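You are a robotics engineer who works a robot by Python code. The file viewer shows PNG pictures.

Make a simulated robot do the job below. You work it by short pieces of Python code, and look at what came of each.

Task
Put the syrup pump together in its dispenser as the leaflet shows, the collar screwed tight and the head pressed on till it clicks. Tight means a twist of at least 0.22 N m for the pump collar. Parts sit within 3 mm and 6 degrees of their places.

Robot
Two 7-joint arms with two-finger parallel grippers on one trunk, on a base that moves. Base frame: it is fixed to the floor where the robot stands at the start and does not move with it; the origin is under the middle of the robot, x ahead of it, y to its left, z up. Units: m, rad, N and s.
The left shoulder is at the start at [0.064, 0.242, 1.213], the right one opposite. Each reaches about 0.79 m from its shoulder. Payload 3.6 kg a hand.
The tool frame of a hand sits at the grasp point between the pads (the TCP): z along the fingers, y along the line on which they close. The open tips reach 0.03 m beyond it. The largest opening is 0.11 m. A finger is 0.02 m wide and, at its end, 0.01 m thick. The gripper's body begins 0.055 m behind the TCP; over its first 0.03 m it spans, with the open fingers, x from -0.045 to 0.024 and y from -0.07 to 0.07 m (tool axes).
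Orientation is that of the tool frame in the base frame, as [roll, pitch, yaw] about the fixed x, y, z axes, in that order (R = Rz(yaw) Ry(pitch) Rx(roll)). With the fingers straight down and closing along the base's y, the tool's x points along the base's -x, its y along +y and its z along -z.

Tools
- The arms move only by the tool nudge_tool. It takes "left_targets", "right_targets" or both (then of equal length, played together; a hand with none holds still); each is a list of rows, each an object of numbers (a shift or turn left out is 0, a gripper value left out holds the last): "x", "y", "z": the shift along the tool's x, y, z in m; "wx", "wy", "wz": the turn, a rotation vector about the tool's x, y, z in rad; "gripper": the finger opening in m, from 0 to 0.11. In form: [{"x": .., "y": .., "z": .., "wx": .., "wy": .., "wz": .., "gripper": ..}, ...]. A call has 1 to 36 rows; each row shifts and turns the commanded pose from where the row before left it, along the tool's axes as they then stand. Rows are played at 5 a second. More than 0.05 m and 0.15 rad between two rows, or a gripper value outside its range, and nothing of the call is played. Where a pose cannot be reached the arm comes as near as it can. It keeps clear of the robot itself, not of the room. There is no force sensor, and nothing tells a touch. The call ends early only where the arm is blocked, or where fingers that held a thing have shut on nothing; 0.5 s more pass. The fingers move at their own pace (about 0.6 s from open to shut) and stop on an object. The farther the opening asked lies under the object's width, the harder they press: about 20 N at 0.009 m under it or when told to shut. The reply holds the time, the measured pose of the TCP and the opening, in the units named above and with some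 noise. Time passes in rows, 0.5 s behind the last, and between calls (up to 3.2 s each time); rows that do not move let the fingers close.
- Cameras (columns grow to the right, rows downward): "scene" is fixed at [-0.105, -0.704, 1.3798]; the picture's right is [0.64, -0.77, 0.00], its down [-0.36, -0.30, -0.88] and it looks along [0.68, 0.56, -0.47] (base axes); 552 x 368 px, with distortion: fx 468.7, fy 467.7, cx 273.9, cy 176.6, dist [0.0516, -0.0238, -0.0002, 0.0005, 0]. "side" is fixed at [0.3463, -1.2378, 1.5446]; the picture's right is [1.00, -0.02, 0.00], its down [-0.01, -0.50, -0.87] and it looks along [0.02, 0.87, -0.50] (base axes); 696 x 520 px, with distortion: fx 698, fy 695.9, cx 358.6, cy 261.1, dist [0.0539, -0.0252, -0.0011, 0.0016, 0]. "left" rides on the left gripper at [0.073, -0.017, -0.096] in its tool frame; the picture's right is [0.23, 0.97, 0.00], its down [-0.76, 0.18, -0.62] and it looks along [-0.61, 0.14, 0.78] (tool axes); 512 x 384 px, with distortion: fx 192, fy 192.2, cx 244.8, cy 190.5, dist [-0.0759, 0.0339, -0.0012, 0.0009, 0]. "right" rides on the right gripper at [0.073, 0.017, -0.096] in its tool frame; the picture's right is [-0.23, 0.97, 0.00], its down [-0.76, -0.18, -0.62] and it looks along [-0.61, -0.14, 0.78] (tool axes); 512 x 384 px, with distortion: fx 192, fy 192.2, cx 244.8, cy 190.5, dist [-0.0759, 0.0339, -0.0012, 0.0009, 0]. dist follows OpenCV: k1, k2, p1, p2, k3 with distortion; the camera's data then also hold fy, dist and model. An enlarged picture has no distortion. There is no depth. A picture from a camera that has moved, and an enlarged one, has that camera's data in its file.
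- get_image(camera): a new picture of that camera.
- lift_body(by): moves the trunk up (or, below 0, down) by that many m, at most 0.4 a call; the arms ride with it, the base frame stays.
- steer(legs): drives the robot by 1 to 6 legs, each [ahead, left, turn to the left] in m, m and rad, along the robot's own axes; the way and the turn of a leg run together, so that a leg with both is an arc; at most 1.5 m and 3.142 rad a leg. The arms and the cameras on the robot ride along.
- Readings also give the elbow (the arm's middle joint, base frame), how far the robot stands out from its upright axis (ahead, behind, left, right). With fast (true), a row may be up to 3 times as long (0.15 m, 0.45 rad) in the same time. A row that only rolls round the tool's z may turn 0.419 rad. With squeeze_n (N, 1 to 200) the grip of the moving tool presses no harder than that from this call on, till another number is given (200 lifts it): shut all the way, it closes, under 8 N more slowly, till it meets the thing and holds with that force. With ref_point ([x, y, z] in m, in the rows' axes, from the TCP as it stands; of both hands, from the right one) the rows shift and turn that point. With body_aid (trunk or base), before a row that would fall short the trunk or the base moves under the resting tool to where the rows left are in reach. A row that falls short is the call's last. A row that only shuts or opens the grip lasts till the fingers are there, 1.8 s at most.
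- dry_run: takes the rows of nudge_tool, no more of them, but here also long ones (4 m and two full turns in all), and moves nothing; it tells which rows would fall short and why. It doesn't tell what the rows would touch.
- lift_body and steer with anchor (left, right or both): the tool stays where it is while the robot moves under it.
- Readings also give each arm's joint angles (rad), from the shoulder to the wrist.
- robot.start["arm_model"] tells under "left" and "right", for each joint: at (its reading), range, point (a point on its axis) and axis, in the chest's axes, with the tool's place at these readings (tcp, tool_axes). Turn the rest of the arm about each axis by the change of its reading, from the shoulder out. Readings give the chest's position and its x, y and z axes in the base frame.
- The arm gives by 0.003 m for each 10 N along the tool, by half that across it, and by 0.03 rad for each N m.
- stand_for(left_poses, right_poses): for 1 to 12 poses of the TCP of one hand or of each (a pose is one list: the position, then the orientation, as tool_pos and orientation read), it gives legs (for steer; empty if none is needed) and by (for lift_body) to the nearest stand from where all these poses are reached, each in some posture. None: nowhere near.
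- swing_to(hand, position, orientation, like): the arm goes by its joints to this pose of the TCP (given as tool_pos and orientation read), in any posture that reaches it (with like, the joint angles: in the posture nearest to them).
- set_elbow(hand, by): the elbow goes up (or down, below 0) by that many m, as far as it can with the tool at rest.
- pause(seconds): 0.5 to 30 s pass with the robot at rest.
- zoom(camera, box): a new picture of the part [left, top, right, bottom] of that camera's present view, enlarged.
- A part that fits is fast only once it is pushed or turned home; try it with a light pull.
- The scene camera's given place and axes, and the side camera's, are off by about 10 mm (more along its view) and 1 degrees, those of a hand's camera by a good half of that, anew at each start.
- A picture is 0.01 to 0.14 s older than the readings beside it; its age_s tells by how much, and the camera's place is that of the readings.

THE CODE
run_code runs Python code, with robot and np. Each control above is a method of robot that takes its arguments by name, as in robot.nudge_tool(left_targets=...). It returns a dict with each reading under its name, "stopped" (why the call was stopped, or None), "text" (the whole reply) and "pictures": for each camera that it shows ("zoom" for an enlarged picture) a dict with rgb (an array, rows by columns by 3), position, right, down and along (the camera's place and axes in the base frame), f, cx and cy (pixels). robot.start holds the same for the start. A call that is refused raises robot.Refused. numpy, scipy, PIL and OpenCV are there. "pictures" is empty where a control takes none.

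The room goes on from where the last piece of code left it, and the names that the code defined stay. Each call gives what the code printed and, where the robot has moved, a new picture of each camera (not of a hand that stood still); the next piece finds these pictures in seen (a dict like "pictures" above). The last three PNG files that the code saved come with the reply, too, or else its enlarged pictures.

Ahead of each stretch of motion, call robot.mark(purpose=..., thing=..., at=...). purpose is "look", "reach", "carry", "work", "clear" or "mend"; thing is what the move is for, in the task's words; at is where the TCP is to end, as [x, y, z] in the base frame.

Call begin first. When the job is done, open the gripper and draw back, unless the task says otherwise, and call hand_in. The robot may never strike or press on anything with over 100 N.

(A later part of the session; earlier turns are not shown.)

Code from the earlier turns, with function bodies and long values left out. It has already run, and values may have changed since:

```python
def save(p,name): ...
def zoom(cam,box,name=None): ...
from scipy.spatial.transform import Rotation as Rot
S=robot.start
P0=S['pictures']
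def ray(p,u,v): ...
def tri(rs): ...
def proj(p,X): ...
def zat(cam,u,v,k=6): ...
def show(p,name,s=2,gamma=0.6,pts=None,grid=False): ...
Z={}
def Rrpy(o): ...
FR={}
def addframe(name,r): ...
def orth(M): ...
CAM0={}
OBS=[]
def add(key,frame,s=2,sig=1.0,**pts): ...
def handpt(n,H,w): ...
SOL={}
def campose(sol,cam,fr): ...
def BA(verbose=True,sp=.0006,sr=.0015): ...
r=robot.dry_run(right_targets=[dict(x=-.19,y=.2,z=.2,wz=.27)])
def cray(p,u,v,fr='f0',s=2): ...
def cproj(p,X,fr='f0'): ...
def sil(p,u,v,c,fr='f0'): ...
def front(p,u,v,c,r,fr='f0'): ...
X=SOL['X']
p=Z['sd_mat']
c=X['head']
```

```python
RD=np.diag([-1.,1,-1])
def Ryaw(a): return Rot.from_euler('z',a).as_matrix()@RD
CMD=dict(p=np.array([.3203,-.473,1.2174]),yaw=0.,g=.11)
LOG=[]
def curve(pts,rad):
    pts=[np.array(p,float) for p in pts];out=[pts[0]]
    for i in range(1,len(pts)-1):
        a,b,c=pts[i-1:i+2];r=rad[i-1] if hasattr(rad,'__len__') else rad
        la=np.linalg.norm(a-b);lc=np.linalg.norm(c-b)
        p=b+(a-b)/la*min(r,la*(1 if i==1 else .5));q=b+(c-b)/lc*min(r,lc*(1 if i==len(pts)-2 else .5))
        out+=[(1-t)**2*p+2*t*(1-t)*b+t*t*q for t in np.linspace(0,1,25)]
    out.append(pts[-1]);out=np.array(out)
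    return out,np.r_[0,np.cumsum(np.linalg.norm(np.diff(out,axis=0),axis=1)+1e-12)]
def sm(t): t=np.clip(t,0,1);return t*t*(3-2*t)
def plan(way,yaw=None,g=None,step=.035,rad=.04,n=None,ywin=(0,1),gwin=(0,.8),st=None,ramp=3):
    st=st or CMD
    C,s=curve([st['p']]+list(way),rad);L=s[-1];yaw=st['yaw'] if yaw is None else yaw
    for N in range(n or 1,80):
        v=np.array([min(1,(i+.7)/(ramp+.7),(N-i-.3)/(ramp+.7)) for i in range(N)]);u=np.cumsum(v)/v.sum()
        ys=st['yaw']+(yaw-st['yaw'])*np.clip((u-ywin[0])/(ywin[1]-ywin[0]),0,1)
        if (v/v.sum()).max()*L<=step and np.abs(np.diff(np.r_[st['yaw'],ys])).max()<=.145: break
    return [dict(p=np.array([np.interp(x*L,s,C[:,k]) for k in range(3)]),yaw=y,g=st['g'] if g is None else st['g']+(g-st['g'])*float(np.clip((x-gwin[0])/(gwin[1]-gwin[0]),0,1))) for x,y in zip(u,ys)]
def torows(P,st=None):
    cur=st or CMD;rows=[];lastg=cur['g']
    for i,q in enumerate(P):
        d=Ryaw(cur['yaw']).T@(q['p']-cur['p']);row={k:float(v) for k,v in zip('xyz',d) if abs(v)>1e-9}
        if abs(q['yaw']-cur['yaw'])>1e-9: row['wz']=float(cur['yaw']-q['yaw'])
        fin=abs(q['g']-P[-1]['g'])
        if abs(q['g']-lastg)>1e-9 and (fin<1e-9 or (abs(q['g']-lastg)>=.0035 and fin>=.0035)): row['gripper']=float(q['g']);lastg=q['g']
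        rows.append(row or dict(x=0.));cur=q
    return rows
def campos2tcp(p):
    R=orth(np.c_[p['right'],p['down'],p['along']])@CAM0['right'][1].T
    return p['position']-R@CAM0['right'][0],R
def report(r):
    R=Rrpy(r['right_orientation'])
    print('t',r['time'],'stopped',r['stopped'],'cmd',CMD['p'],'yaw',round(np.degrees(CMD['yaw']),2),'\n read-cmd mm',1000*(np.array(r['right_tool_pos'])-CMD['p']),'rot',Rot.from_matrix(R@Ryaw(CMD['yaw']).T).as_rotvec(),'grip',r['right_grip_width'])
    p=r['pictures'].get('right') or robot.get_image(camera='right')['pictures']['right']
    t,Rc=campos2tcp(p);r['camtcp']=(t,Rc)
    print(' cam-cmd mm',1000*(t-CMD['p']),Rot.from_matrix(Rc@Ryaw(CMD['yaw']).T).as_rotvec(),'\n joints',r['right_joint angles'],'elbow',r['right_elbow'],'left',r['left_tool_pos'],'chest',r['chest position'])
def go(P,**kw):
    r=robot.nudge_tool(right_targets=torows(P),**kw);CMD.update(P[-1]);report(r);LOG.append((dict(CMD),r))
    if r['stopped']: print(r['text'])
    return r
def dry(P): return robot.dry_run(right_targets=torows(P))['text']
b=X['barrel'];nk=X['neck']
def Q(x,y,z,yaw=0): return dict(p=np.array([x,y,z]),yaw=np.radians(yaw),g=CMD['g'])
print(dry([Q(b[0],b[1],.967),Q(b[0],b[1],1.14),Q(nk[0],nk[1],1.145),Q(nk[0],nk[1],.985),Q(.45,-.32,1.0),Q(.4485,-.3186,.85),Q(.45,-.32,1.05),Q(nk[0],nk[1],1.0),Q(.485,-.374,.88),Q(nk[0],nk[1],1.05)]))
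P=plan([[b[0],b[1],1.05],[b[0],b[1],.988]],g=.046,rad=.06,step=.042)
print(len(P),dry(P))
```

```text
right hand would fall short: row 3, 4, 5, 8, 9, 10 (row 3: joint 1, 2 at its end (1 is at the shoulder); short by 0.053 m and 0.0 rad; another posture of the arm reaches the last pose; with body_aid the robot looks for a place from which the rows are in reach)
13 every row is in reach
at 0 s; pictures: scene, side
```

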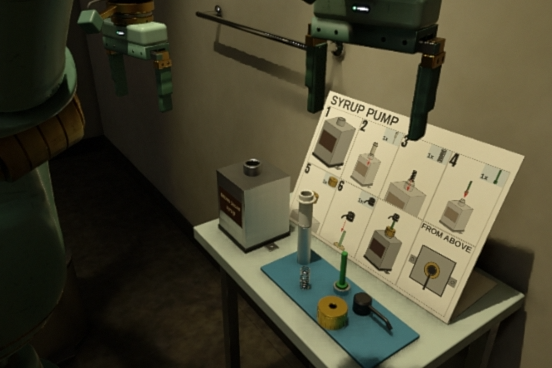

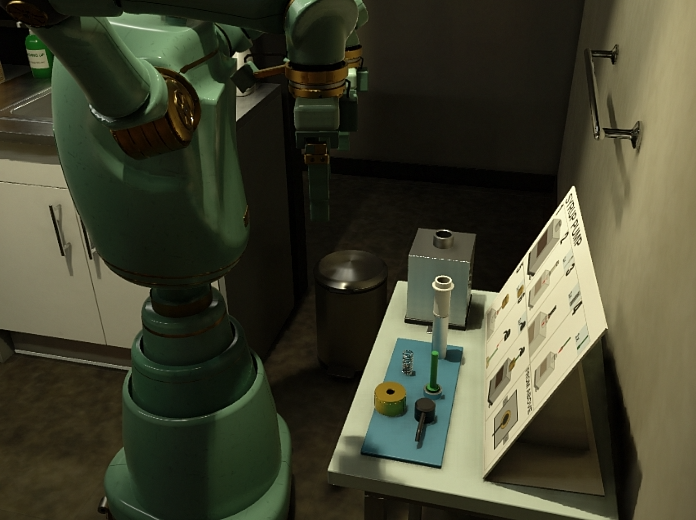

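```python
AM=S['arm_model'];CH=(np.array(S['chest position']),np.array(S['chest axes']).T)
def rv(a,t):
    K=np.array([[0,-a[2],a[1]],[a[2],0,-a[0]],[-a[1],a[0],0]]);return np.eye(3)+np.sin(t)*K+(1-np.cos(t))*K@K
def fk(q,h='right',ch=None):
    ch=ch or CH
    m=AM[h];R=ch[1].copy();t=ch[0].copy();pts=[];axs=[]
    for i in range(7):
        a=np.array(m['axis'][i]);a/=np.linalg.norm(a);p=np.array(m['point'][i]);pts.append(t+R@p);axs.append(R@a)
        Ri=rv(a,q[i]-m['at'][i]);t=t+R@(p-Ri@p);R=R@Ri
    return t+R@np.array(m['tcp']),R@np.array(m['tool_axes']).T,np.array(pts),np.array(axs)
def ik(p,R,q0,h='right',it=60,center=0.0):
    lim=np.array(AM[h]['range']);q=np.array(q0,float)
    for k in range(it):
        t,Rq,pts,axs=fk(q,h);e=np.r_[p-t,.3*Rot.from_matrix(R@Rq.T).as_rotvec()]
        J=np.r_[np.cross(axs,t-pts).T,.3*axs.T];Ji=J.T@np.linalg.inv(J@J.T+1e-5*np.eye(6))
        dq=Ji@e
        if center and k<it-8:
            g=1/(q-lim[:,0]+.05)**2-1/(lim[:,1]-q+.05)**2;g[6]=0;dq+=np.clip(center*(np.eye(7)-Ji@J)@g,-.1,.1)
        elif np.linalg.norm(e)<1e-5: break
        q=np.clip(q+dq/max(1,np.abs(dq).max()/.3),lim[:,0],lim[:,1])
    return q,np.linalg.norm(e),np.linalg.svd(J)[1][-1]
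print(fk(S['right_joint angles'])[0],fk(S['left_joint angles'],'left')[0])
lim=np.array(AM['right']['range']);rng=np.random.default_rng(0);sols=[]
for i in range(120):
    q,e,sv=ik(np.r_[nk[:2],1.145],RD,rng.uniform(lim[:,0],lim[:,1]),it=100,center=.02)
    if e<1e-4 and not any(np.abs(q-s).max()<.3 for s in sols): sols.append(q);print(q.round(2),'elbow',fk(q)[2][3].round(3),'margin',np.minimum(q-lim[:,0],lim[:,1]-q)[:6].min().round(2),round(sv,3))
```

```text
[ 0.319  -0.4725  1.2177] [ 0.346  -0.0391  1.1348]
[ 2.06  0.43 -1.73  1.42 -1.89  1.97 -2.81] elbow [ 0.343 -0.345  1.313] margin 0.83 0.103
[ 1.92  0.43 -1.53  1.42  2.51 -2.16  1.76] elbow [ 0.352 -0.347  1.281] margin 0.35 0.114
at 0 s; pictures: none, as the robot has not moved
```

```python
poses={'barrel_pre':([b[0],b[1],1.02],0),'barrel':([b[0],b[1],.967],0),'barrel_up':([b[0],b[1],1.1],0),'neck_up':([nk[0],nk[1],1.145],0),'neck':([nk[0],nk[1],.98],0),'spring':([.4485,-.3186,.853],0),'plunger':([.485,-.374,.88],0),'collar':([.4146,-.4,.825],np.pi),'head':([.466,-.4266,.825],1.3)}
for s0 in sols:
    for k,(p,y) in poses.items():
        q,e,sv=ik(np.array(p),Ryaw(y if s0[6]>0 else 0),s0,it=100,center=.02);print(k,q.round(2),round(e,5),round(sv,3),fk(q)[2][3].round(3))
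    print()
q0=np.array(S['right_joint angles'])
seenq=[]
for q1 in (0.6,1.0,1.4,1.8,2.2):
    q,e,sv=ik(np.array([b[0],b[1],1.03]),RD,[q1,.7,-q1+.2,1.5,2.4,-1.9,1.5]);print(q.round(2),e,fk(q)[2][3])
    for t in np.linspace(0,1,9)[1:]:
        p,R,pts,_=fk(q0+(q-q0)*t);print('   ',(p+.03*R[:,2]).round(3),R[:,2].round(2),pts[3].round(2))
```

```text
barrel_pre [ 1.79  0.86 -1.71  1.68 -2.08  1.81 -2.9 ] 0.0 0.123 [ 0.288 -0.461  1.23 ]
barrel [ 1.68  0.86 -1.72  1.66 -2.11  1.69 -2.84] 0.0 0.121 [ 0.291 -0.459  1.204]
barrel_up [ 1.98  0.85 -1.72  1.65 -2.03  1.98 -3.  ] 0.0 0.12 [ 0.285 -0.457  1.271]
neck_up [ 2.06  0.43 -1.74  1.42 -1.89  1.97 -2.81] 0.0 0.103 [ 0.342 -0.345  1.314]
neck [ 1.74  0.45 -1.77  1.5  -2.02  1.67 -2.61] 0.0 0.11 [ 0.358 -0.352  1.219]
spring [ 1.37  1.02 -1.69  1.76 -2.24  1.45 -2.75] 0.0 0.119 [ 0.242 -0.492  1.149]
plunger [ 1.43  1.04 -1.65  1.58 -2.15  1.5  -3.  ] 0.00148 0.113 [ 0.24  -0.497  1.162]
collar [ 1.16  1.2  -1.55  1.74 -2.24  1.35 -2.92] 0.0 0.114 [ 0.185 -0.523  1.142]
head [ 1.4   1.09 -1.8   1.47 -2.02  1.26 -3.  ] 0.01794 0.099 [ 0.226 -0.505  1.156]

barrel_pre [ 1.58  0.86 -1.42  1.68  2.17 -2.02  1.48] 0.0 0.128 [ 0.288 -0.46   1.191]
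barrel [ 1.41  0.85 -1.34  1.66  2.02 -1.95  1.43] 0.0 0.128 [ 0.285 -0.457  1.154]
barrel_up [ 1.85  0.85 -1.54  1.65  2.41 -2.11  1.53] 1e-05 0.125 [ 0.289 -0.458  1.248]
neck_up [ 1.92  0.43 -1.53  1.42  2.51 -2.16  1.76] 1e-05 0.114 [ 0.352 -0.347  1.281]
neck [ 1.51  0.46 -1.44  1.5   2.05 -1.97  1.67] 0.0 0.123 [ 0.353 -0.354  1.163]
spring [ 0.99  0.99 -1.19  1.76  1.69 -1.72  1.26] 0.0 0.124 [ 0.22  -0.488  1.095]
plunger [ 1.05  1.01 -1.12  1.58  1.79 -1.77  1.07] 0.0 0.122 [ 0.223 -0.492  1.109]
collar [ 1.63  1.15 -2.15  1.74  1.72 -1.11  3.  ] 0.32683 0.097 [ 0.212 -0.517  1.186]
head [ 0.82  1.03 -0.96  1.47  1.67 -1.63 -0.46] 0.0 0.115 [ 0.194 -0.497  1.084]

[ 1.25  0.76 -0.91  1.68  2.27 -2.52  1.76] 2.684702337795911e-06 [ 0.2912 -0.4398  1.1248]
    [ 0.313 -0.493  1.153] [-0.01  0.09 -1.  ] [ 0.03 -0.5   1.38]
    [ 0.317 -0.5    1.112] [-0.03  0.16 -0.99] [ 0.03 -0.53  1.33]
    [ 0.333 -0.491  1.07 ] [-0.05  0.21 -0.98] [ 0.06 -0.55  1.27]
    [ 0.359 -0.469  1.033] [-0.09  0.23 -0.97] [ 0.09 -0.55  1.22]
    [ 0.392 -0.434  1.005] [-0.11  0.22 -0.97] [ 0.14 -0.54  1.17]
    [ 0.43  -0.388  0.989] [-0.11  0.17 -0.98] [ 0.19 -0.52  1.14]
    [ 0.47  -0.334  0.987] [-0.08  0.1  -0.99] [ 0.24 -0.49  1.13]
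    [ 0.507 -0.272  1.   ] [-0.  0. -1.] [ 0.29 -0.44  1.12]
[ 1.35  0.8  -1.06  1.68  2.23 -2.35  1.66] 1.7283130908688686e-08 [ 0.2902 -0.4492  1.1465]
    [ 0.313 -0.495  1.153] [ 0.01  0.09 -1.  ] [ 0.02 -0.5   1.38]
    [ 0.318 -0.502  1.111] [-0.    0.17 -0.99] [ 0.03 -0.53  1.33]
    [ 0.334 -0.493  1.068] [-0.03  0.23 -0.97] [ 0.05 -0.55  1.27]
    [ 0.361 -0.469  1.03 ] [-0.06  0.26 -0.96] [ 0.09 -0.55  1.22]
    [ 0.395 -0.432  1.002] [-0.09  0.25 -0.97] [ 0.13 -0.55  1.18]
    [ 0.433 -0.385  0.987] [-0.1   0.2  -0.98] [ 0.19 -0.53  1.15]
    [ 0.471 -0.331  0.987] [-0.07  0.11 -0.99] [ 0.24 -0.49  1.14]
    [ 0.507 -0.272  1.   ] [ 0.  0. -1.] [ 0.29 -0.45  1.15]
[ 1.52  0.85 -1.31  1.68  2.2  -2.12  1.54] 2.0165410579842082e-07 [ 0.2889 -0.4584  1.1814]
    [ 0.312 -0.498  1.152] [ 0.03  0.1  -0.99] [ 0.02 -0.5   1.38]
    [ 0.318 -0.504  1.107] [ 0.03  0.19 -0.98] [ 0.02 -0.53  1.33]
    [ 0.336 -0.492  1.063] [ 0.01  0.27 -0.96] [ 0.04 -0.55  1.27]
    [ 0.364 -0.464  1.025] [-0.02  0.3  -0.95] [ 0.08 -0.55  1.23]
    [ 0.399 -0.424  0.998] [-0.06  0.3  -0.95] [ 0.13 -0.55  1.19]
    [ 0.436 -0.376  0.985] [-0.08  0.24 -0.97] [ 0.18 -0.53  1.17]
    [ 0.473 -0.324  0.986] [-0.07  0.14 -0.99] [ 0.24 -0.5   1.17]
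    [ 0.507 -0.272  1.   ] [ 0.  0. -1.] [ 0.29 -0.46  1.18]
[ 1.75  0.87 -1.62  1.68  2.21 -1.89  1.42] 2.2173476362911745e-08 [ 0.288  -0.4613  1.223 ]
    [ 0.311 -0.5    1.149] [ 0.05  0.12 -0.99] [ 0.01 -0.5   1.38]
    [ 0.318 -0.505  1.101] [ 0.06  0.23 -0.97] [ 0.02 -0.53  1.32]
    [ 0.338 -0.487  1.054] [ 0.05  0.32 -0.94] [ 0.04 -0.55  1.27]
    [ 0.369 -0.453  1.016] [ 0.01  0.37 -0.93] [ 0.08 -0.55  1.22]
    [ 0.404 -0.407  0.991] [-0.03  0.37 -0.93] [ 0.13 -0.55  1.19]
    [ 0.44  -0.357  0.981] [-0.07  0.3  -0.95] [ 0.19 -0.53  1.19]
    [ 0.475 -0.311  0.984] [-0.07  0.18 -0.98] [ 0.24 -0.5   1.2 ]
    [ 0.507 -0.272  1.   ] [ 0.  0. -1.] [ 0.29 -0.46  1.22]
[ 1.97  0.84 -1.94  1.68  2.25 -1.67  1.3 ] 1.0377494503477397e-06 [ 0.2877 -0.4555  1.2649]
    [ 0.311 -0.501  1.146] [ 0.07  0.15 -0.99] [ 0.01 -0.5   1.38]
    [ 0.319 -0.501  1.093] [ 0.1   0.29 -0.95] [ 0.01 -0.53  1.32]
    [ 0.343 -0.476  1.044] [ 0.09  0.4  -0.91] [ 0.04 -0.55  1.26]
    [ 0.377 -0.432  1.006] [ 0.04  0.46 -0.89] [ 0.08 -0.55  1.22]
    [ 0.413 -0.379  0.984] [-0.02  0.45 -0.89] [ 0.14 -0.55  1.2 ]
    [ 0.445 -0.33   0.977] [-0.07  0.37 -0.93] [ 0.2  -0.53  1.2 ]
    [ 0.476 -0.292  0.981] [-0.07  0.22 -0.97] [ 0.25 -0.5   1.22]
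    [ 0.507 -0.272  1.   ] [ 0.  0. -1.] [ 0.29 -0.46  1.26]
at 0 s; pictures: none, as the robot has not moved
```

```python
tgt=np.array([b[0],b[1],1.035]).round(4)
q,e,_=ik(tgt,RD,[1.5,.84,-1.27,1.68,2.2,-2.15,1.55]);print(q,e)
robot.mark(purpose='reach',thing='pump barrel',at=[float(b[0]),float(b[1]),.967])
r=robot.swing_to(hand='right',position=tgt.tolist(),orientation=[np.pi,0,np.pi],like=q.tolist())
CMD.update(p=tgt,yaw=0.);report(r);LOG.append((dict(CMD),r));print(r['text'])
```

```text
[ 1.5126  0.8478 -1.276   1.6806  2.2214 -2.1627  1.5605] 1.5273082894665984e-08
t 3.1 stopped None cmd [ 0.5072 -0.2724  1.035 ] yaw 0.0 
 read-cmd mm [0.9 0.3 0.5] rot [0.0006 0.     0.0006] grip 0.1101
 cam-cmd mm [0.4428 0.054  0.3946] [0.0028 0.0008 0.0011] 
 joints [1.508, 0.845, -1.264, 1.681, 2.225, -2.176, 1.569] elbow [0.2899, -0.4585, 1.1771] left [0.3473, -0.04, 1.1348] chest [0.0453, -0.0014, 1.2137]
time: 3.1
left_tool_pos: [0.3473, -0.04, 1.1348]
left_orientation: [3.14, -0.001, 3.141]
left_grip_width: 0.1102
left_joint angles: [2.194, 0.115, -1.681, 1.827, -1.613, 1.691, -2.011]
left_elbow: [0.3435, 0.25, 1.3593]
right_tool_pos: [0.5081, -0.2721, 1.0355]
right_orientation: [3.141, 0.0, -3.141]
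right_grip_width: 0.1101
right_joint angles: [1.508, 0.845, -1.264, 1.681, 2.225, -2.176, 1.569]
right_elbow: [0.2899, -0.4585, 1.1771]
trunk travel left (down, up): [-0.328, 0.435]
robot x, y, heading: [-0.0018, 0.0026, 0.001]
stands out: [0.56, 0.27, 0.309, 0.53]
chest position: [0.0453, -0.0014, 1.2137]
chest axes: [[0.9922, 0.0, -0.1244], [0.0, 1.0, 0.0002], [0.1244, -0.0001, 0.9922]]
at 3 s; pictures: scene, right, side
```

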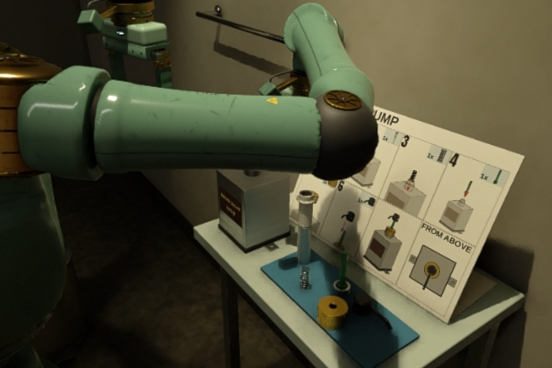

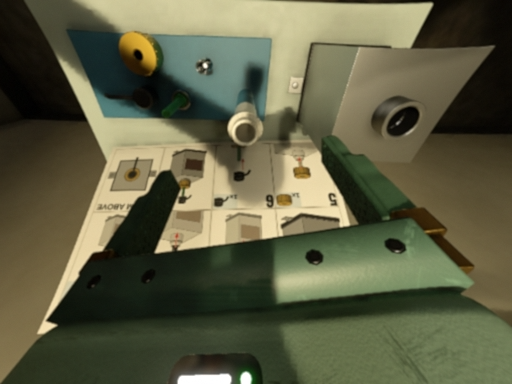

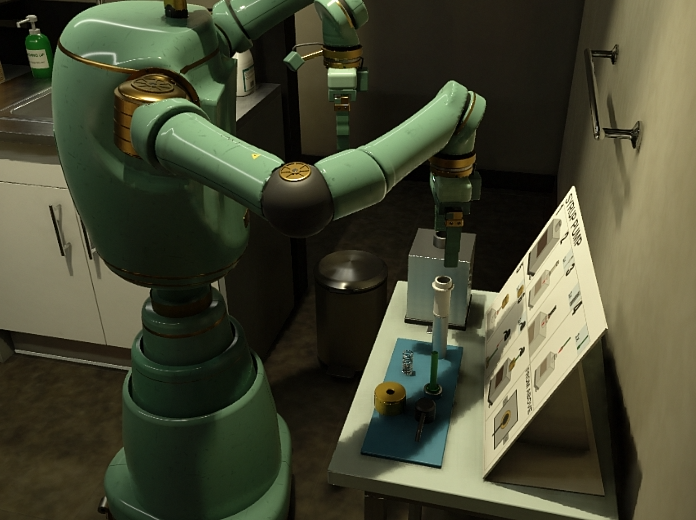

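```python
CAM0['right']=(np.array([.073,.017,-.096]),orth(np.array([[-.2283,.9736,0],[-.762,-.1787,-.6226],[-.6061,-.1421,.7825]]).T))
CAM0['left']=(np.array([.073,-.017,-.096]),orth(np.array([[.2283,.9736,0],[-.762,.1787,-.6226],[-.6061,.1421,.7825]]).T))
def cam2tcp(p,h):
    R=orth(np.c_[p['right'],p['down'],p['along']])@CAM0[h][1].T
    return p['position']-R@CAM0[h][0],R
FR['f0']={h:cam2tcp(P0[h],h)+(.11,) for h in('left','right')}
def frame(name,w=None):
    FR[name]={h:cam2tcp(robot.get_image(camera=h)['pictures'][h],h)+(LOG[-1][1][h+'_grip_width'],) for h in('left','right')}
frame('f1')
for f in FR:
    for h in FR[f]: print(f,h,FR[f][h][0],Rot.from_matrix(FR[f][h][1]@RD.T).as_rotvec())
Z['r1a']=zat('right',150,80,3); show(Z['r1a'],'z1.png')
Z['r1b']=zat('right',365,105,1.8); show(Z['r1b'],'z2.png',s=2.5)
Z['sd1']=zat('side',450,255,5); show(Z['sd1'],'z3.png',gamma=.45)
```

```text
f0 left [ 0.346  -0.0381  1.1366] [ 0.001   0.0009 -0.0002]
f0 right [ 0.3203 -0.4739  1.217 ] [-0.0009 -0.0008 -0.0002]
f1 left [ 0.3462 -0.0377  1.1366] [ 0.0012  0.0011 -0.0003]
f1 right [ 0.5077 -0.2727  1.0355] [-0.0007  0.      0.0003]
at 3 s; pictures: z1.png, z2.png, z3.png
```

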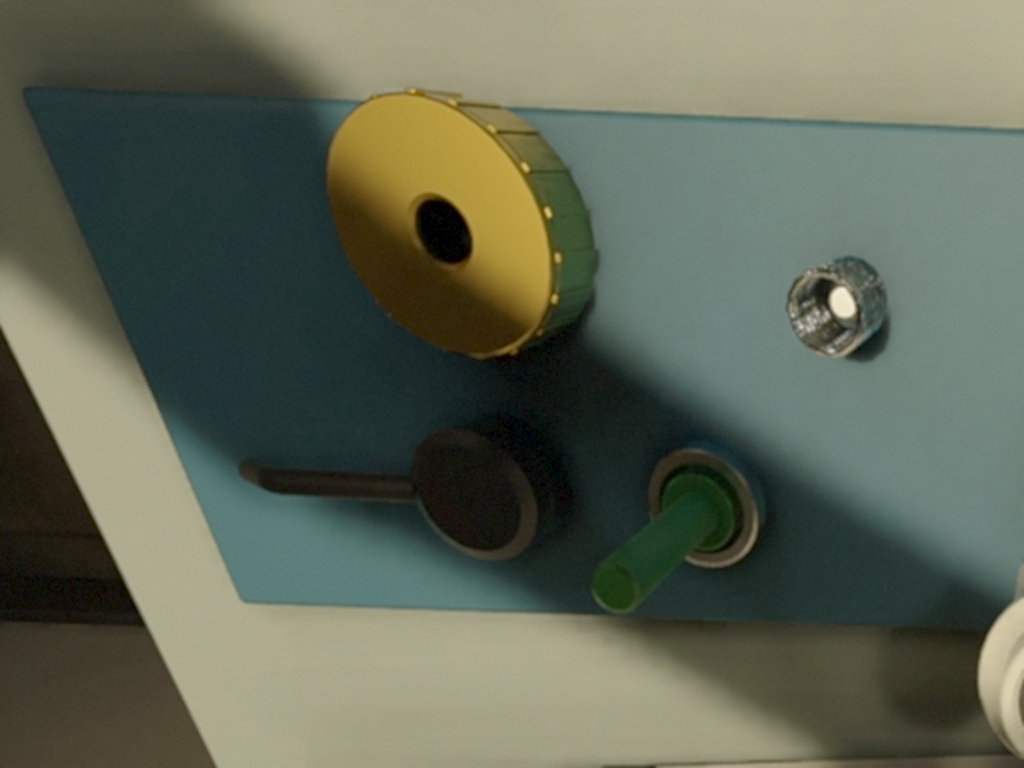

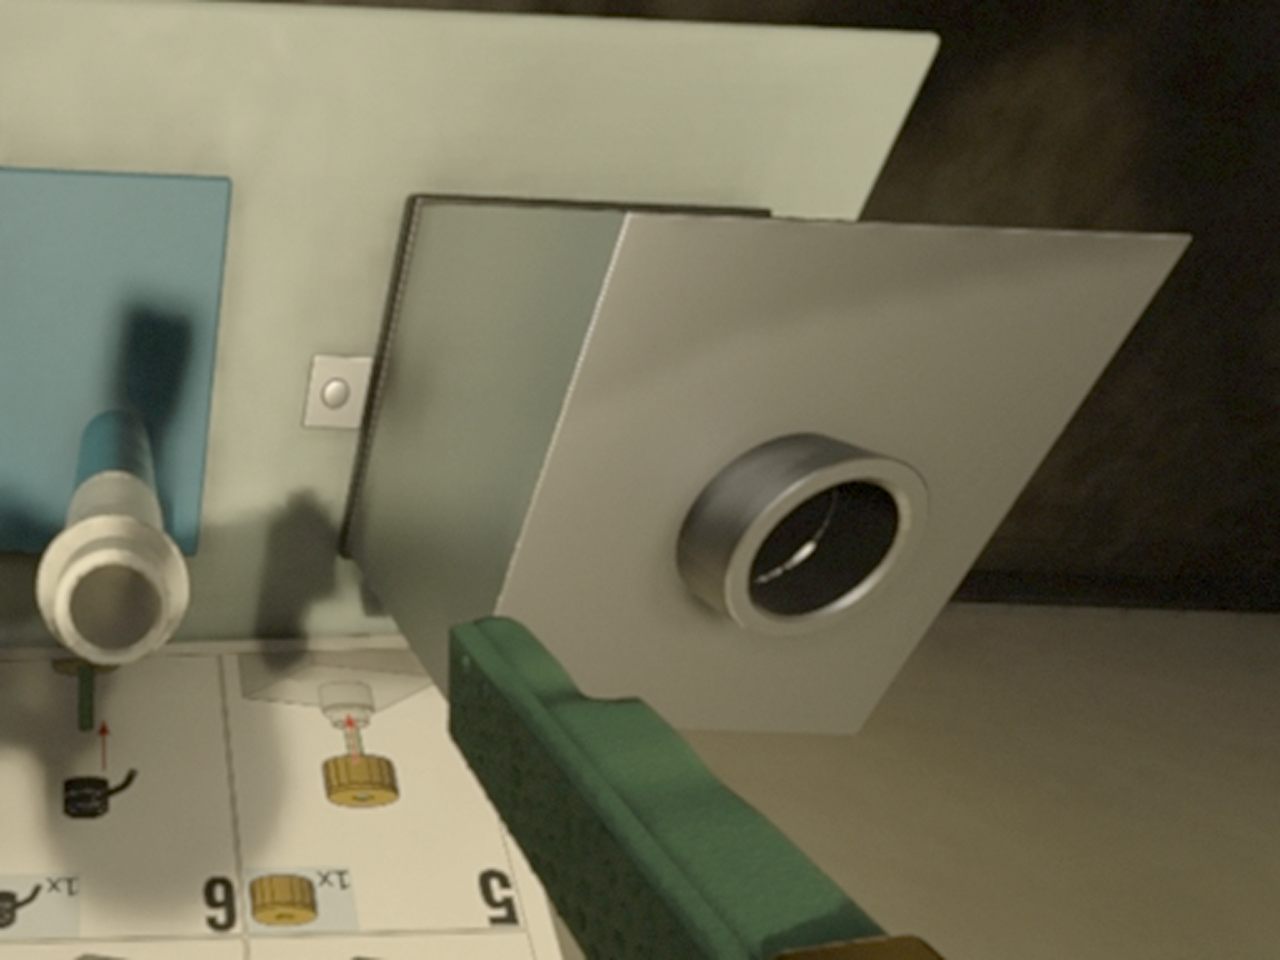

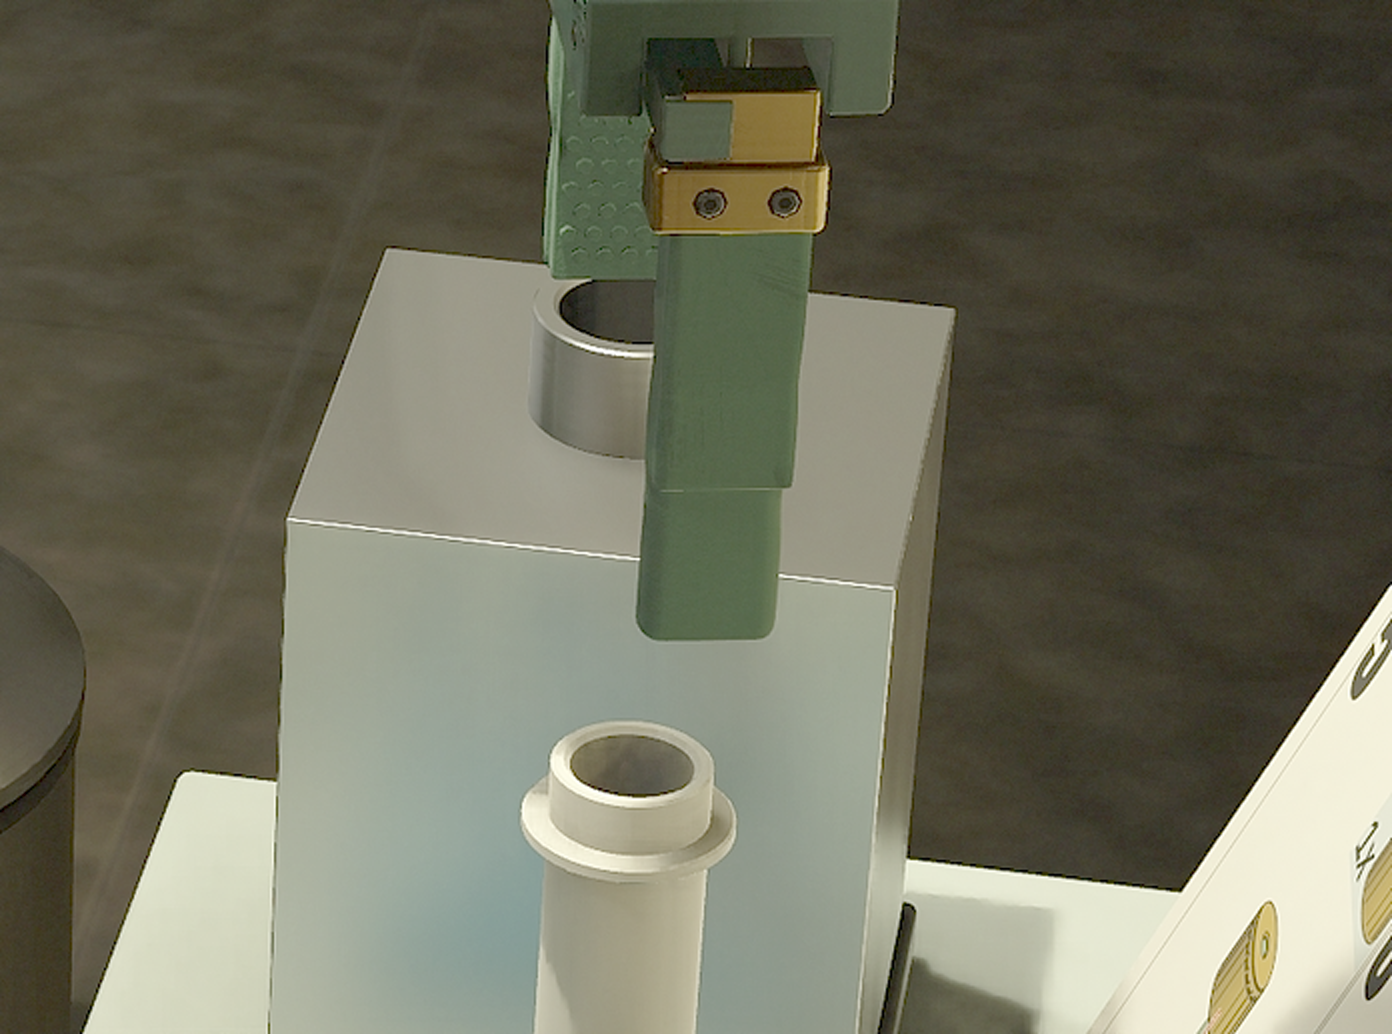

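```python
add('r1a','f1',M4=(23,90,2),M3=(241,602,2),collar=(443,230),plunger=(614,588),head=(467,495,2),spring=(826,312,2))
add('r1b','f1',s=2.5,M1=(231,179,2),M2=(196,555,2),B=(627,212),A=(1191,236),D=(857,734),neck=(825,546),barrel=(115,607),bs=(336,393,2))
add('sd1','f1',R_c1=(710,203),R_c2=(785,202),R_ppp=(555,279,2),A=(387,248),B=(288,519),C=(895,590),D=(956,308),barrel=(632,765))
BA(sp=.0005,sr=.0008);X=SOL['X']
Z['l1']=zat('left',105,185,3); show(Z['l1'],'z1.png')
```

```text
rms 0.49180084055227236
  out sd_leaf F4 [-0.3894  3.3235]
  out r1b M2 [-2.6913  0.4728]
scene [ 0.0017  0.0063  0.0066 -0.0006 -0.0052 -0.0086]
side [ 0.0043  0.0048 -0.013  -0.0005 -0.0051  0.0031]
left [-0.0045  0.0015  0.0038 -0.0064 -0.0052 -0.0076]
right [ 0.0004 -0.0013  0.002  -0.002  -0.0002 -0.0026]
('f0', 'left') [ 0.0001 -0.0003 -0.0006 -0.0002 -0.0002  0.0001]
('f0', 'right') [-0.0004  0.0002  0.0005  0.0006  0.0002  0.0002]
('f1', 'right') [ 0.0003  0.      0.0001  0.     -0.0001 -0.0002]
{'px': np.float64(0.0095), 'pz': np.float64(0.0299), 'py': np.float64(0.0013), 'pox': np.float64(0.0), 'sx': np.float64(0.0235), 'sz': np.float64(-0.0648), 'sy1': np.float64(0.0461), 'sy2': np.float64(0.0253), 'sy0': np.float64(-0.0), 'cx1': np.float64(0.0059), 'cx2': np.float64(-0.0052), 'cy': np.float64(0.017), 'cz': np.float64(-0.0492)}
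A [ 0.4884 -0.0545  0.9281] [0.7225 0.624  1.1841]
B [ 0.4601 -0.1607  0.9281] [0.6735 0.5362 1.1848]
C [ 0.5659 -0.1884  0.928 ] [0.785  0.6438 1.1868]
D [ 0.5945 -0.0823  0.9281] [0.8387 0.6645 1.1882]
F1 [ 0.5921 -0.469   0.8751] [1.0599 0.876  1.4103]
F2 [ 0.58   -0.5326  0.8728] [1.4052 1.3731 2.0049]
F3 [ 0.5543 -0.5266  0.8174] [1.0732 0.826  1.4601]
F4 [ 0.5658 -0.4628  0.8186] [1.0939 0.8462 1.6085]
LAb [ 0.4854 -0.0635  0.8361] [0.8341 0.6281 1.2964]
LAt [ 0.4854 -0.0635  0.8947] [0.8313 0.6261 1.2184]
LBb [ 0.4622 -0.1502  0.8361] [0.7726 0.5247 1.2956]
LBt [ 0.4623 -0.1503  0.8947] [0.7699 0.5227 1.2176]
M1 [ 0.4398 -0.2179  0.7868] [1.006  0.8724 1.3742]
M2 [ 0.5544 -0.2543  0.7868] [1.8135 1.9181 1.3776]
M3 [ 0.4799 -0.5282  0.7868] [1.0886 0.8996 1.3749]
M4 [ 0.3656 -0.4967  0.7868] [1.0486 0.984  1.3758]
T1 [ 0.7348 -0.1606  1.0599] [1.8211 2.4484 1.8734]
T2 [ 0.655  -0.5741  1.0591] [1.359  1.2633 1.5429]
T3 [ 0.5362 -0.552   0.7865] [2.1997 2.3462 3.2453]
barrel [ 0.5076 -0.272   0.9434] [0.683  0.5155 1.1622]
bs [ 0.5087 -0.1894  0.7859] [1.8529 1.5877 2.5158]
collar [ 0.4144 -0.401   0.8176] [0.8237 0.558  1.2636]
head [ 0.4664 -0.4276  0.8156] [0.8924 0.6518 1.3329]
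neck [ 0.5271 -0.1214  0.9494] [0.7235 0.5307 1.1925]
plunger [ 0.4852 -0.3749  0.8722] [0.7731 0.5428 1.2303]
spring [ 0.4486 -0.3185  0.8294] [0.9025 0.7047 1.4504]
at 3 s; pictures: z1.png
```

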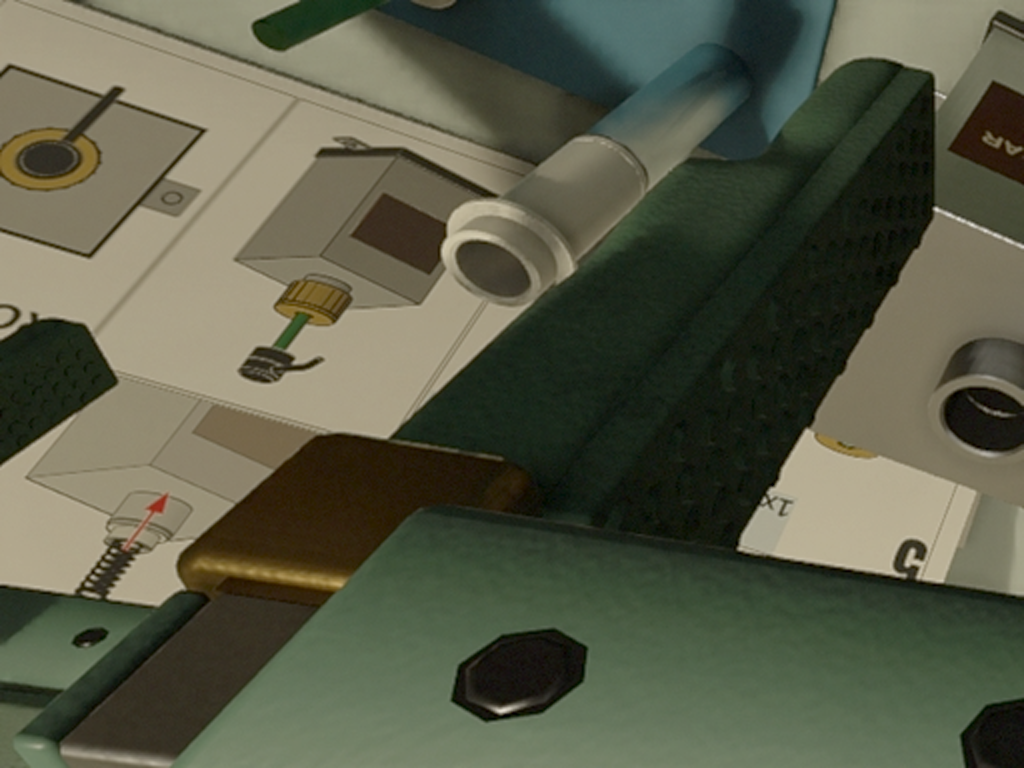

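```python
add('l1','f1',R_ppm=(83,323,2),R_pmm=(117,383,2),R_s4=(91,637,2))
BA(False,sp=.0005,sr=.0008);X=SOL['X'];print(X['barrel'],X['neck'],SOL['H']['py'])
b=X['barrel'];off=SOL['hand'][('f1','right')][0]-CMD['p'];print(off)
tgt=np.array([b[0],b[1],b[2]+.0225])-off
robot.mark(purpose='reach',thing='pump barrel',at=tgt.tolist())
r=go(plan([tgt],g=.042,step=.018,gwin=(0,.85)))
frame('f2')
Z['r2']=zat('right',250,170,3); show(Z['r2'],'z1.png')
Z['sd2']=zat('side',445,270,6); show(Z['sd2'],'z2.png',gamma=.45)
Z['sc2']=zat('scene',307,200,6); show(Z['sc2'],'z3.png',gamma=.45)
```

```text
rms 6.85557961722198
  out sd_leaf F4 [-0.477   3.3297]
  out r1b M2 [-2.7365  0.4958]
  out l1 R_s4 [-114.9685  -15.6735]
[ 0.5077 -0.2723  0.9433] [ 0.5274 -0.1216  0.9493] 0.001276097218616145
[ 0.0011 -0.0002  0.0005]
t 5.8 stopped None cmd [ 0.5066 -0.272   0.9653] yaw 0.0 
 read-cmd mm [-0.5469 -0.1642 -0.0651] rot [-0.0006  0.005   0.0006] grip 0.0419
 cam-cmd mm [ 1.0169 -0.774  -0.2181] [-0.0018  0.0039  0.0022] 
 joints [1.339, 0.834, -1.244, 1.663, 2.019, -2.026, 1.457] elbow [0.2822, -0.4537, 1.1399] left [0.3474, -0.04, 1.1347] chest [0.0454, -0.0014, 1.2137]
at 6 s; pictures: scene, right, side, z1.png, z2.png, z3.png
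```

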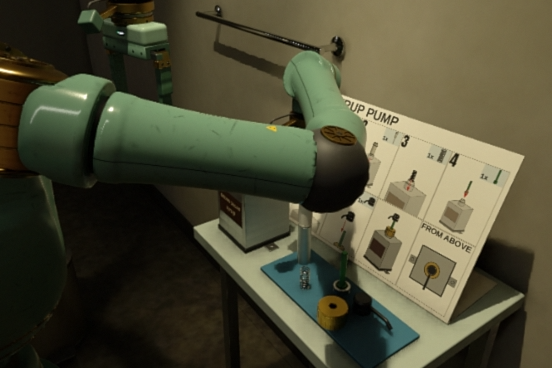

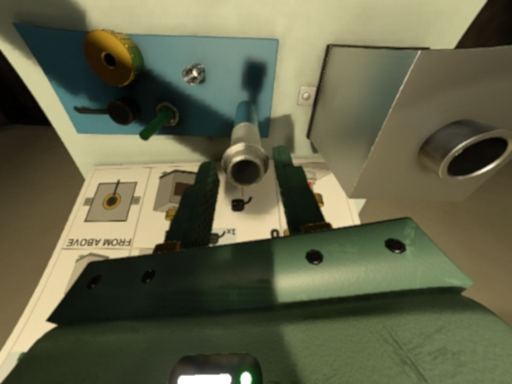

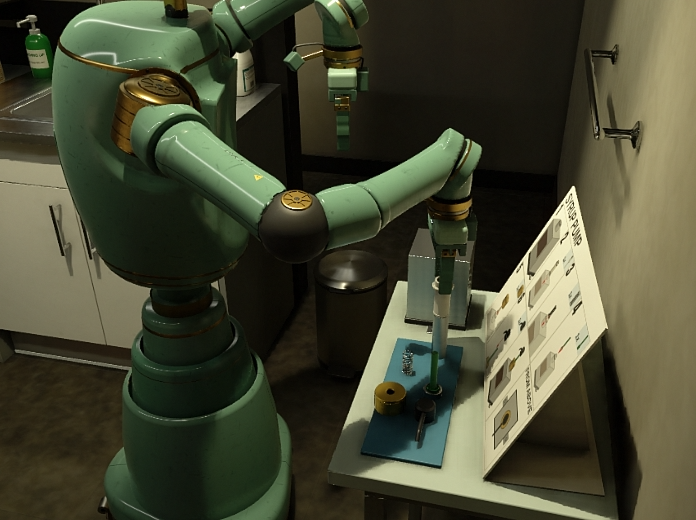

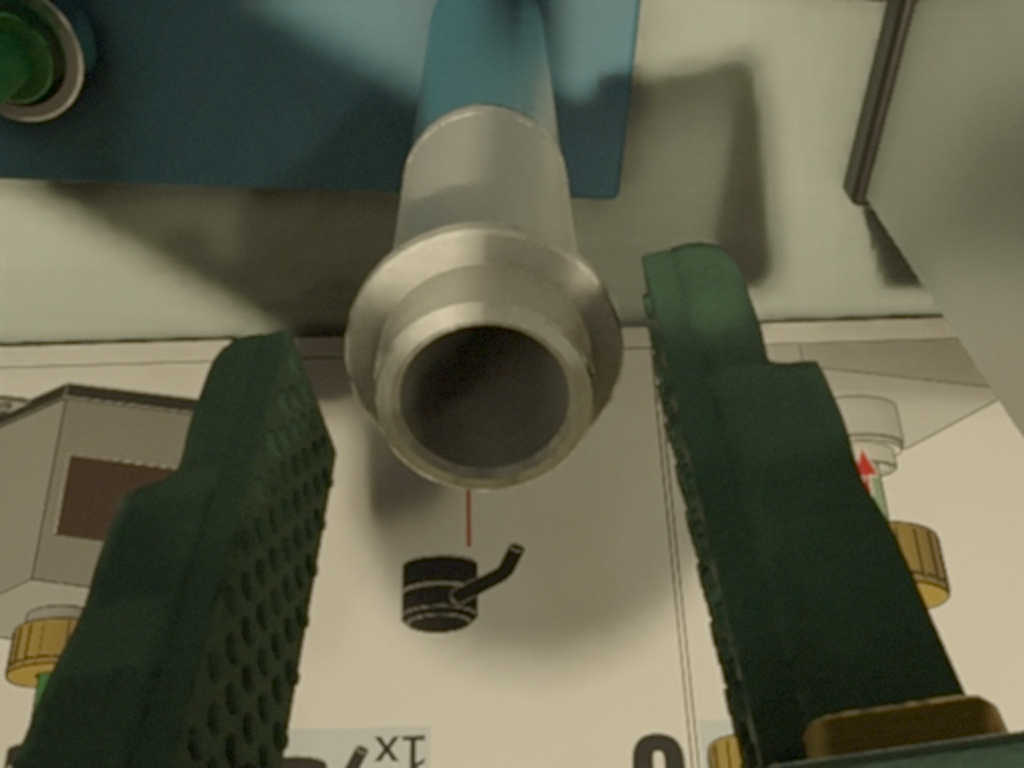

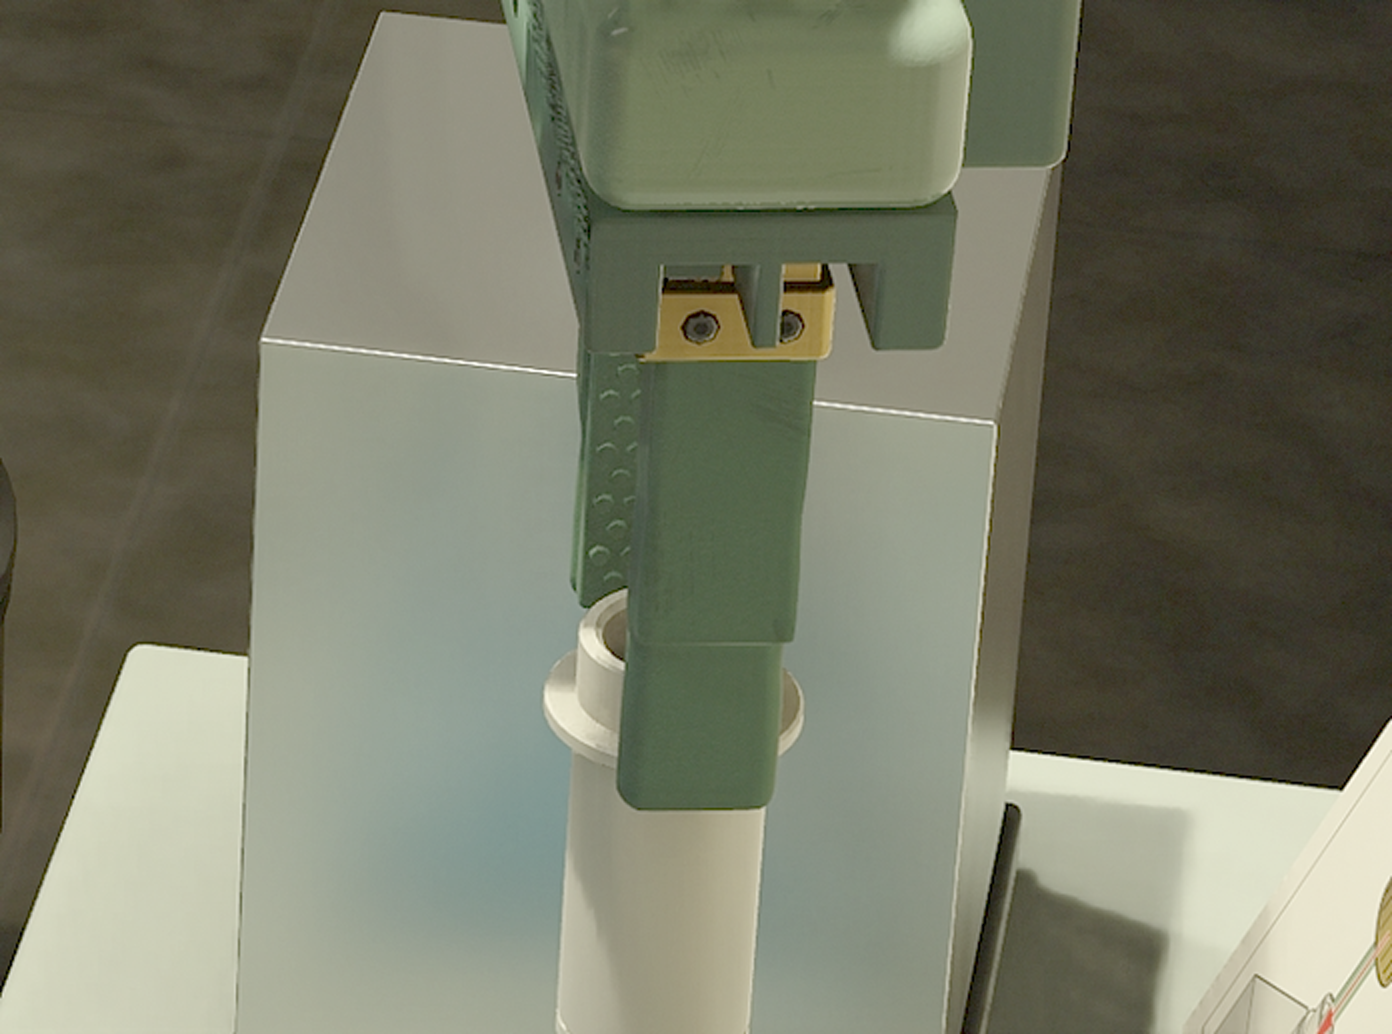

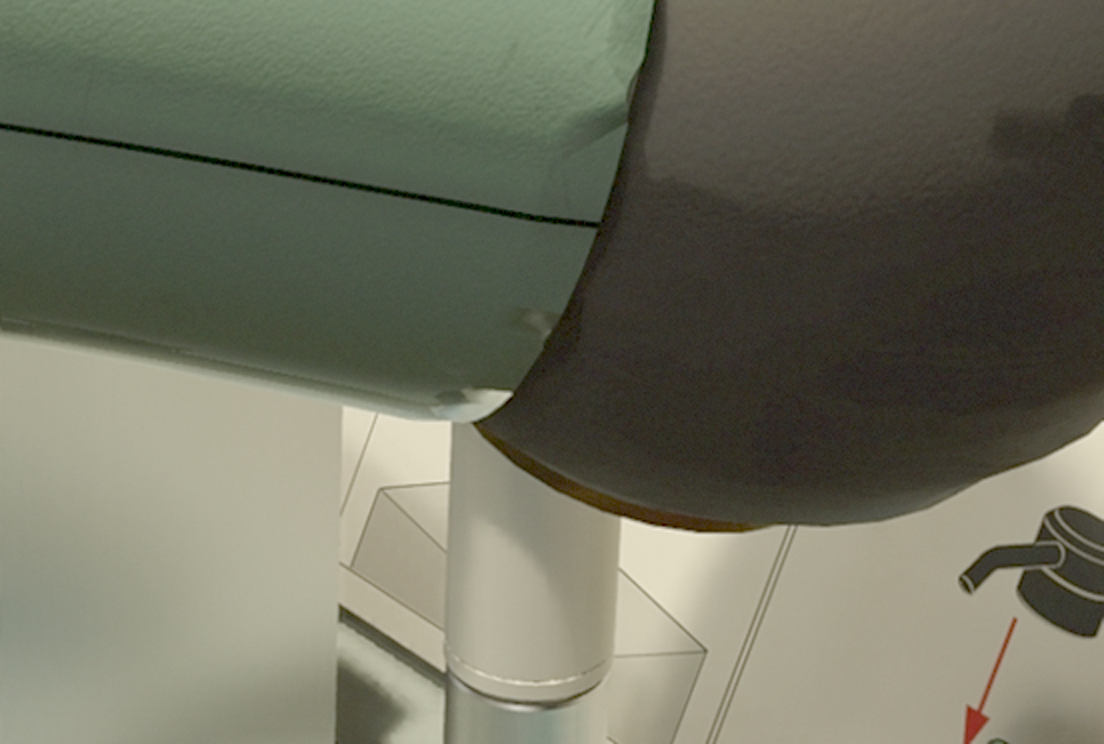

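```python
for o in OBS:
    if o['key']=='l1' and o['n']=='R_s4': o['n']='R_s3'
add('r2','f2',barrel=(484,396),R_ppm=(291,333,2),R_pmm=(335,452,2),R_ppp=(643,256,2),M2=(619,198,3))
add('sd2','f2',R_c1=(701,327),R_c2=(788,326,2),R_ppp=(584,607,2))
BA(False,sp=.0005,sr=.0008);X=SOL['X'];print(X['barrel'],X['neck'],SOL['H'])
t,R=SOL['hand'][('f2','right')];print('tcp',t,t-CMD['p'],FR['f2']['right'][0]-CMD['p'],'barrel in tool',R.T@(X['barrel']-t))
Z['l2']=zat('left',95,165,6); show(Z['l2'],'z1.png',gamma=.45)
```

```text
rms 4.668266009602642
  out sc_mat M2 [-2.9891 -2.5356]
  out sd_leaf F4 [-0.465   3.3526]
  out l1 R_s3 [-80.1526 -10.9679]
[ 0.5077 -0.2723  0.9434] [ 0.5273 -0.1216  0.9494] {'px': np.float64(0.0095096651606654), 'pz': np.float64(0.029895404124734192), 'py': np.float64(0.0012419190474801803), 'pox': np.float64(1.9196451909378727e-05), 'sx': np.float64(0.023351418602873788), 'sz': np.float64(-0.06461694301090684), 'sy1': np.float64(0.0462130723737882), 'sy2': np.float64(0.02533854961441557), 'sy0': np.float64(-3.76019052956078e-05), 'cx1': np.float64(0.005986395503815535), 'cx2': np.float64(-0.0051297841034848675), 'cy': np.float64(0.017195264263417352), 'cz': np.float64(-0.04908828975482137)}
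tcp [ 0.5077 -0.2729  0.9649] [ 0.0011 -0.0008 -0.0003] [ 0.001  -0.0008 -0.0002] barrel in tool [-0.      0.0007  0.0215]
at 6 s; pictures: z1.png
```

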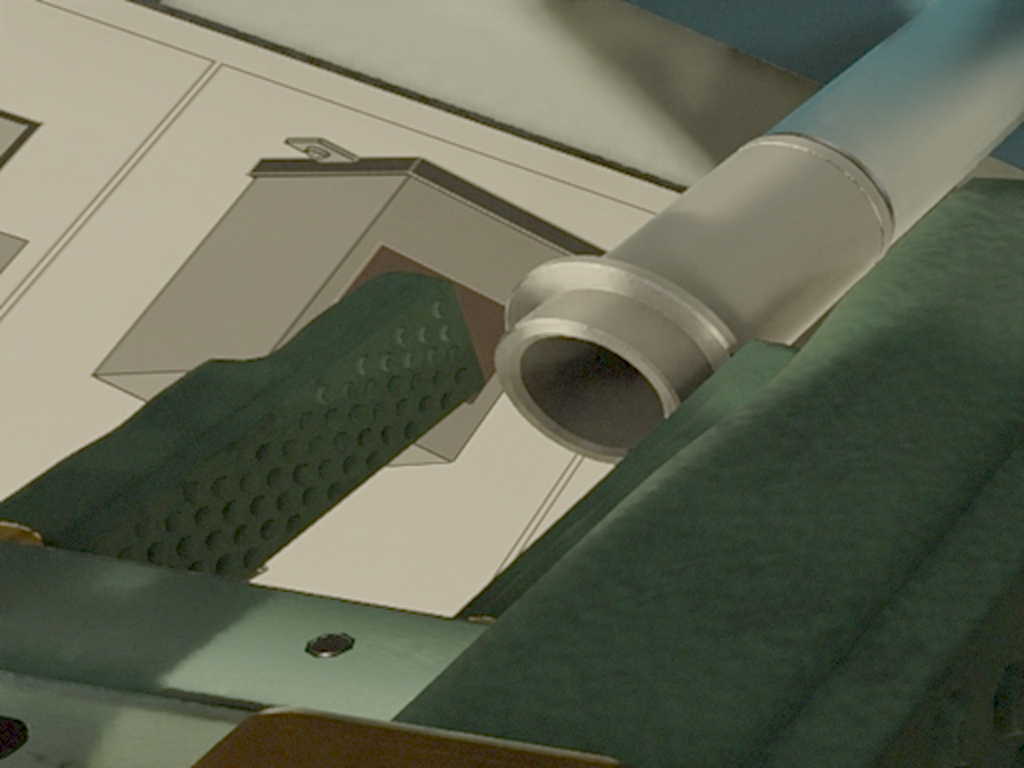

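```python
for o in OBS:
    if o['key']=='l1' and o['n']=='R_s3': o['n']='R_s1'
add('l2','f2',R_s2=(330,645,2),R_ppm=(453,283,3),R_pmm=(486,386,3))
BA(False,sp=.0005,sr=.0008);X=SOL['X'];print(X['barrel'],X['neck'])
p=CMD['p']+[0,.0005,.0008]
r=go([dict(p=p,yaw=0.,g=.038),dict(p=p,yaw=0.,g=0.)],squeeze_n=22)
frame('f3')
Z['r3']=zat('right',250,160,4); show(Z['r3'],'z1.png')
Z['sd3']=zat('side',443,300,6); show(Z['sd3'],'z2.png')
```

```text
rms 1.7585720781216163
  out sc_mat M2 [-2.9435 -2.5906]
  out sd_leaf F4 [-0.4469  3.3733]
  out l1 R_s1 [29.3738  3.8426]
[ 0.5076 -0.2722  0.9435] [ 0.5272 -0.1215  0.9494]
t 6.7 stopped None cmd [ 0.5066 -0.2715  0.9661] yaw 0.0 
 read-cmd mm [ 0.0531  0.2358 -1.3651] rot [0.0026 0.002  0.0006] grip 0.0254
 cam-cmd mm [ 0.3845 -1.2772 -1.7016] [ 0.0022  0.0027 -0.0003] 
 joints [1.337, 0.834, -1.244, 1.667, 2.016, -2.023, 1.457] elbow [0.2822, -0.4537, 1.1399] left [0.3474, -0.0401, 1.1347] chest [0.0454, -0.0014, 1.2137]
at 7 s; pictures: scene, right, side, z1.png, z2.png
```

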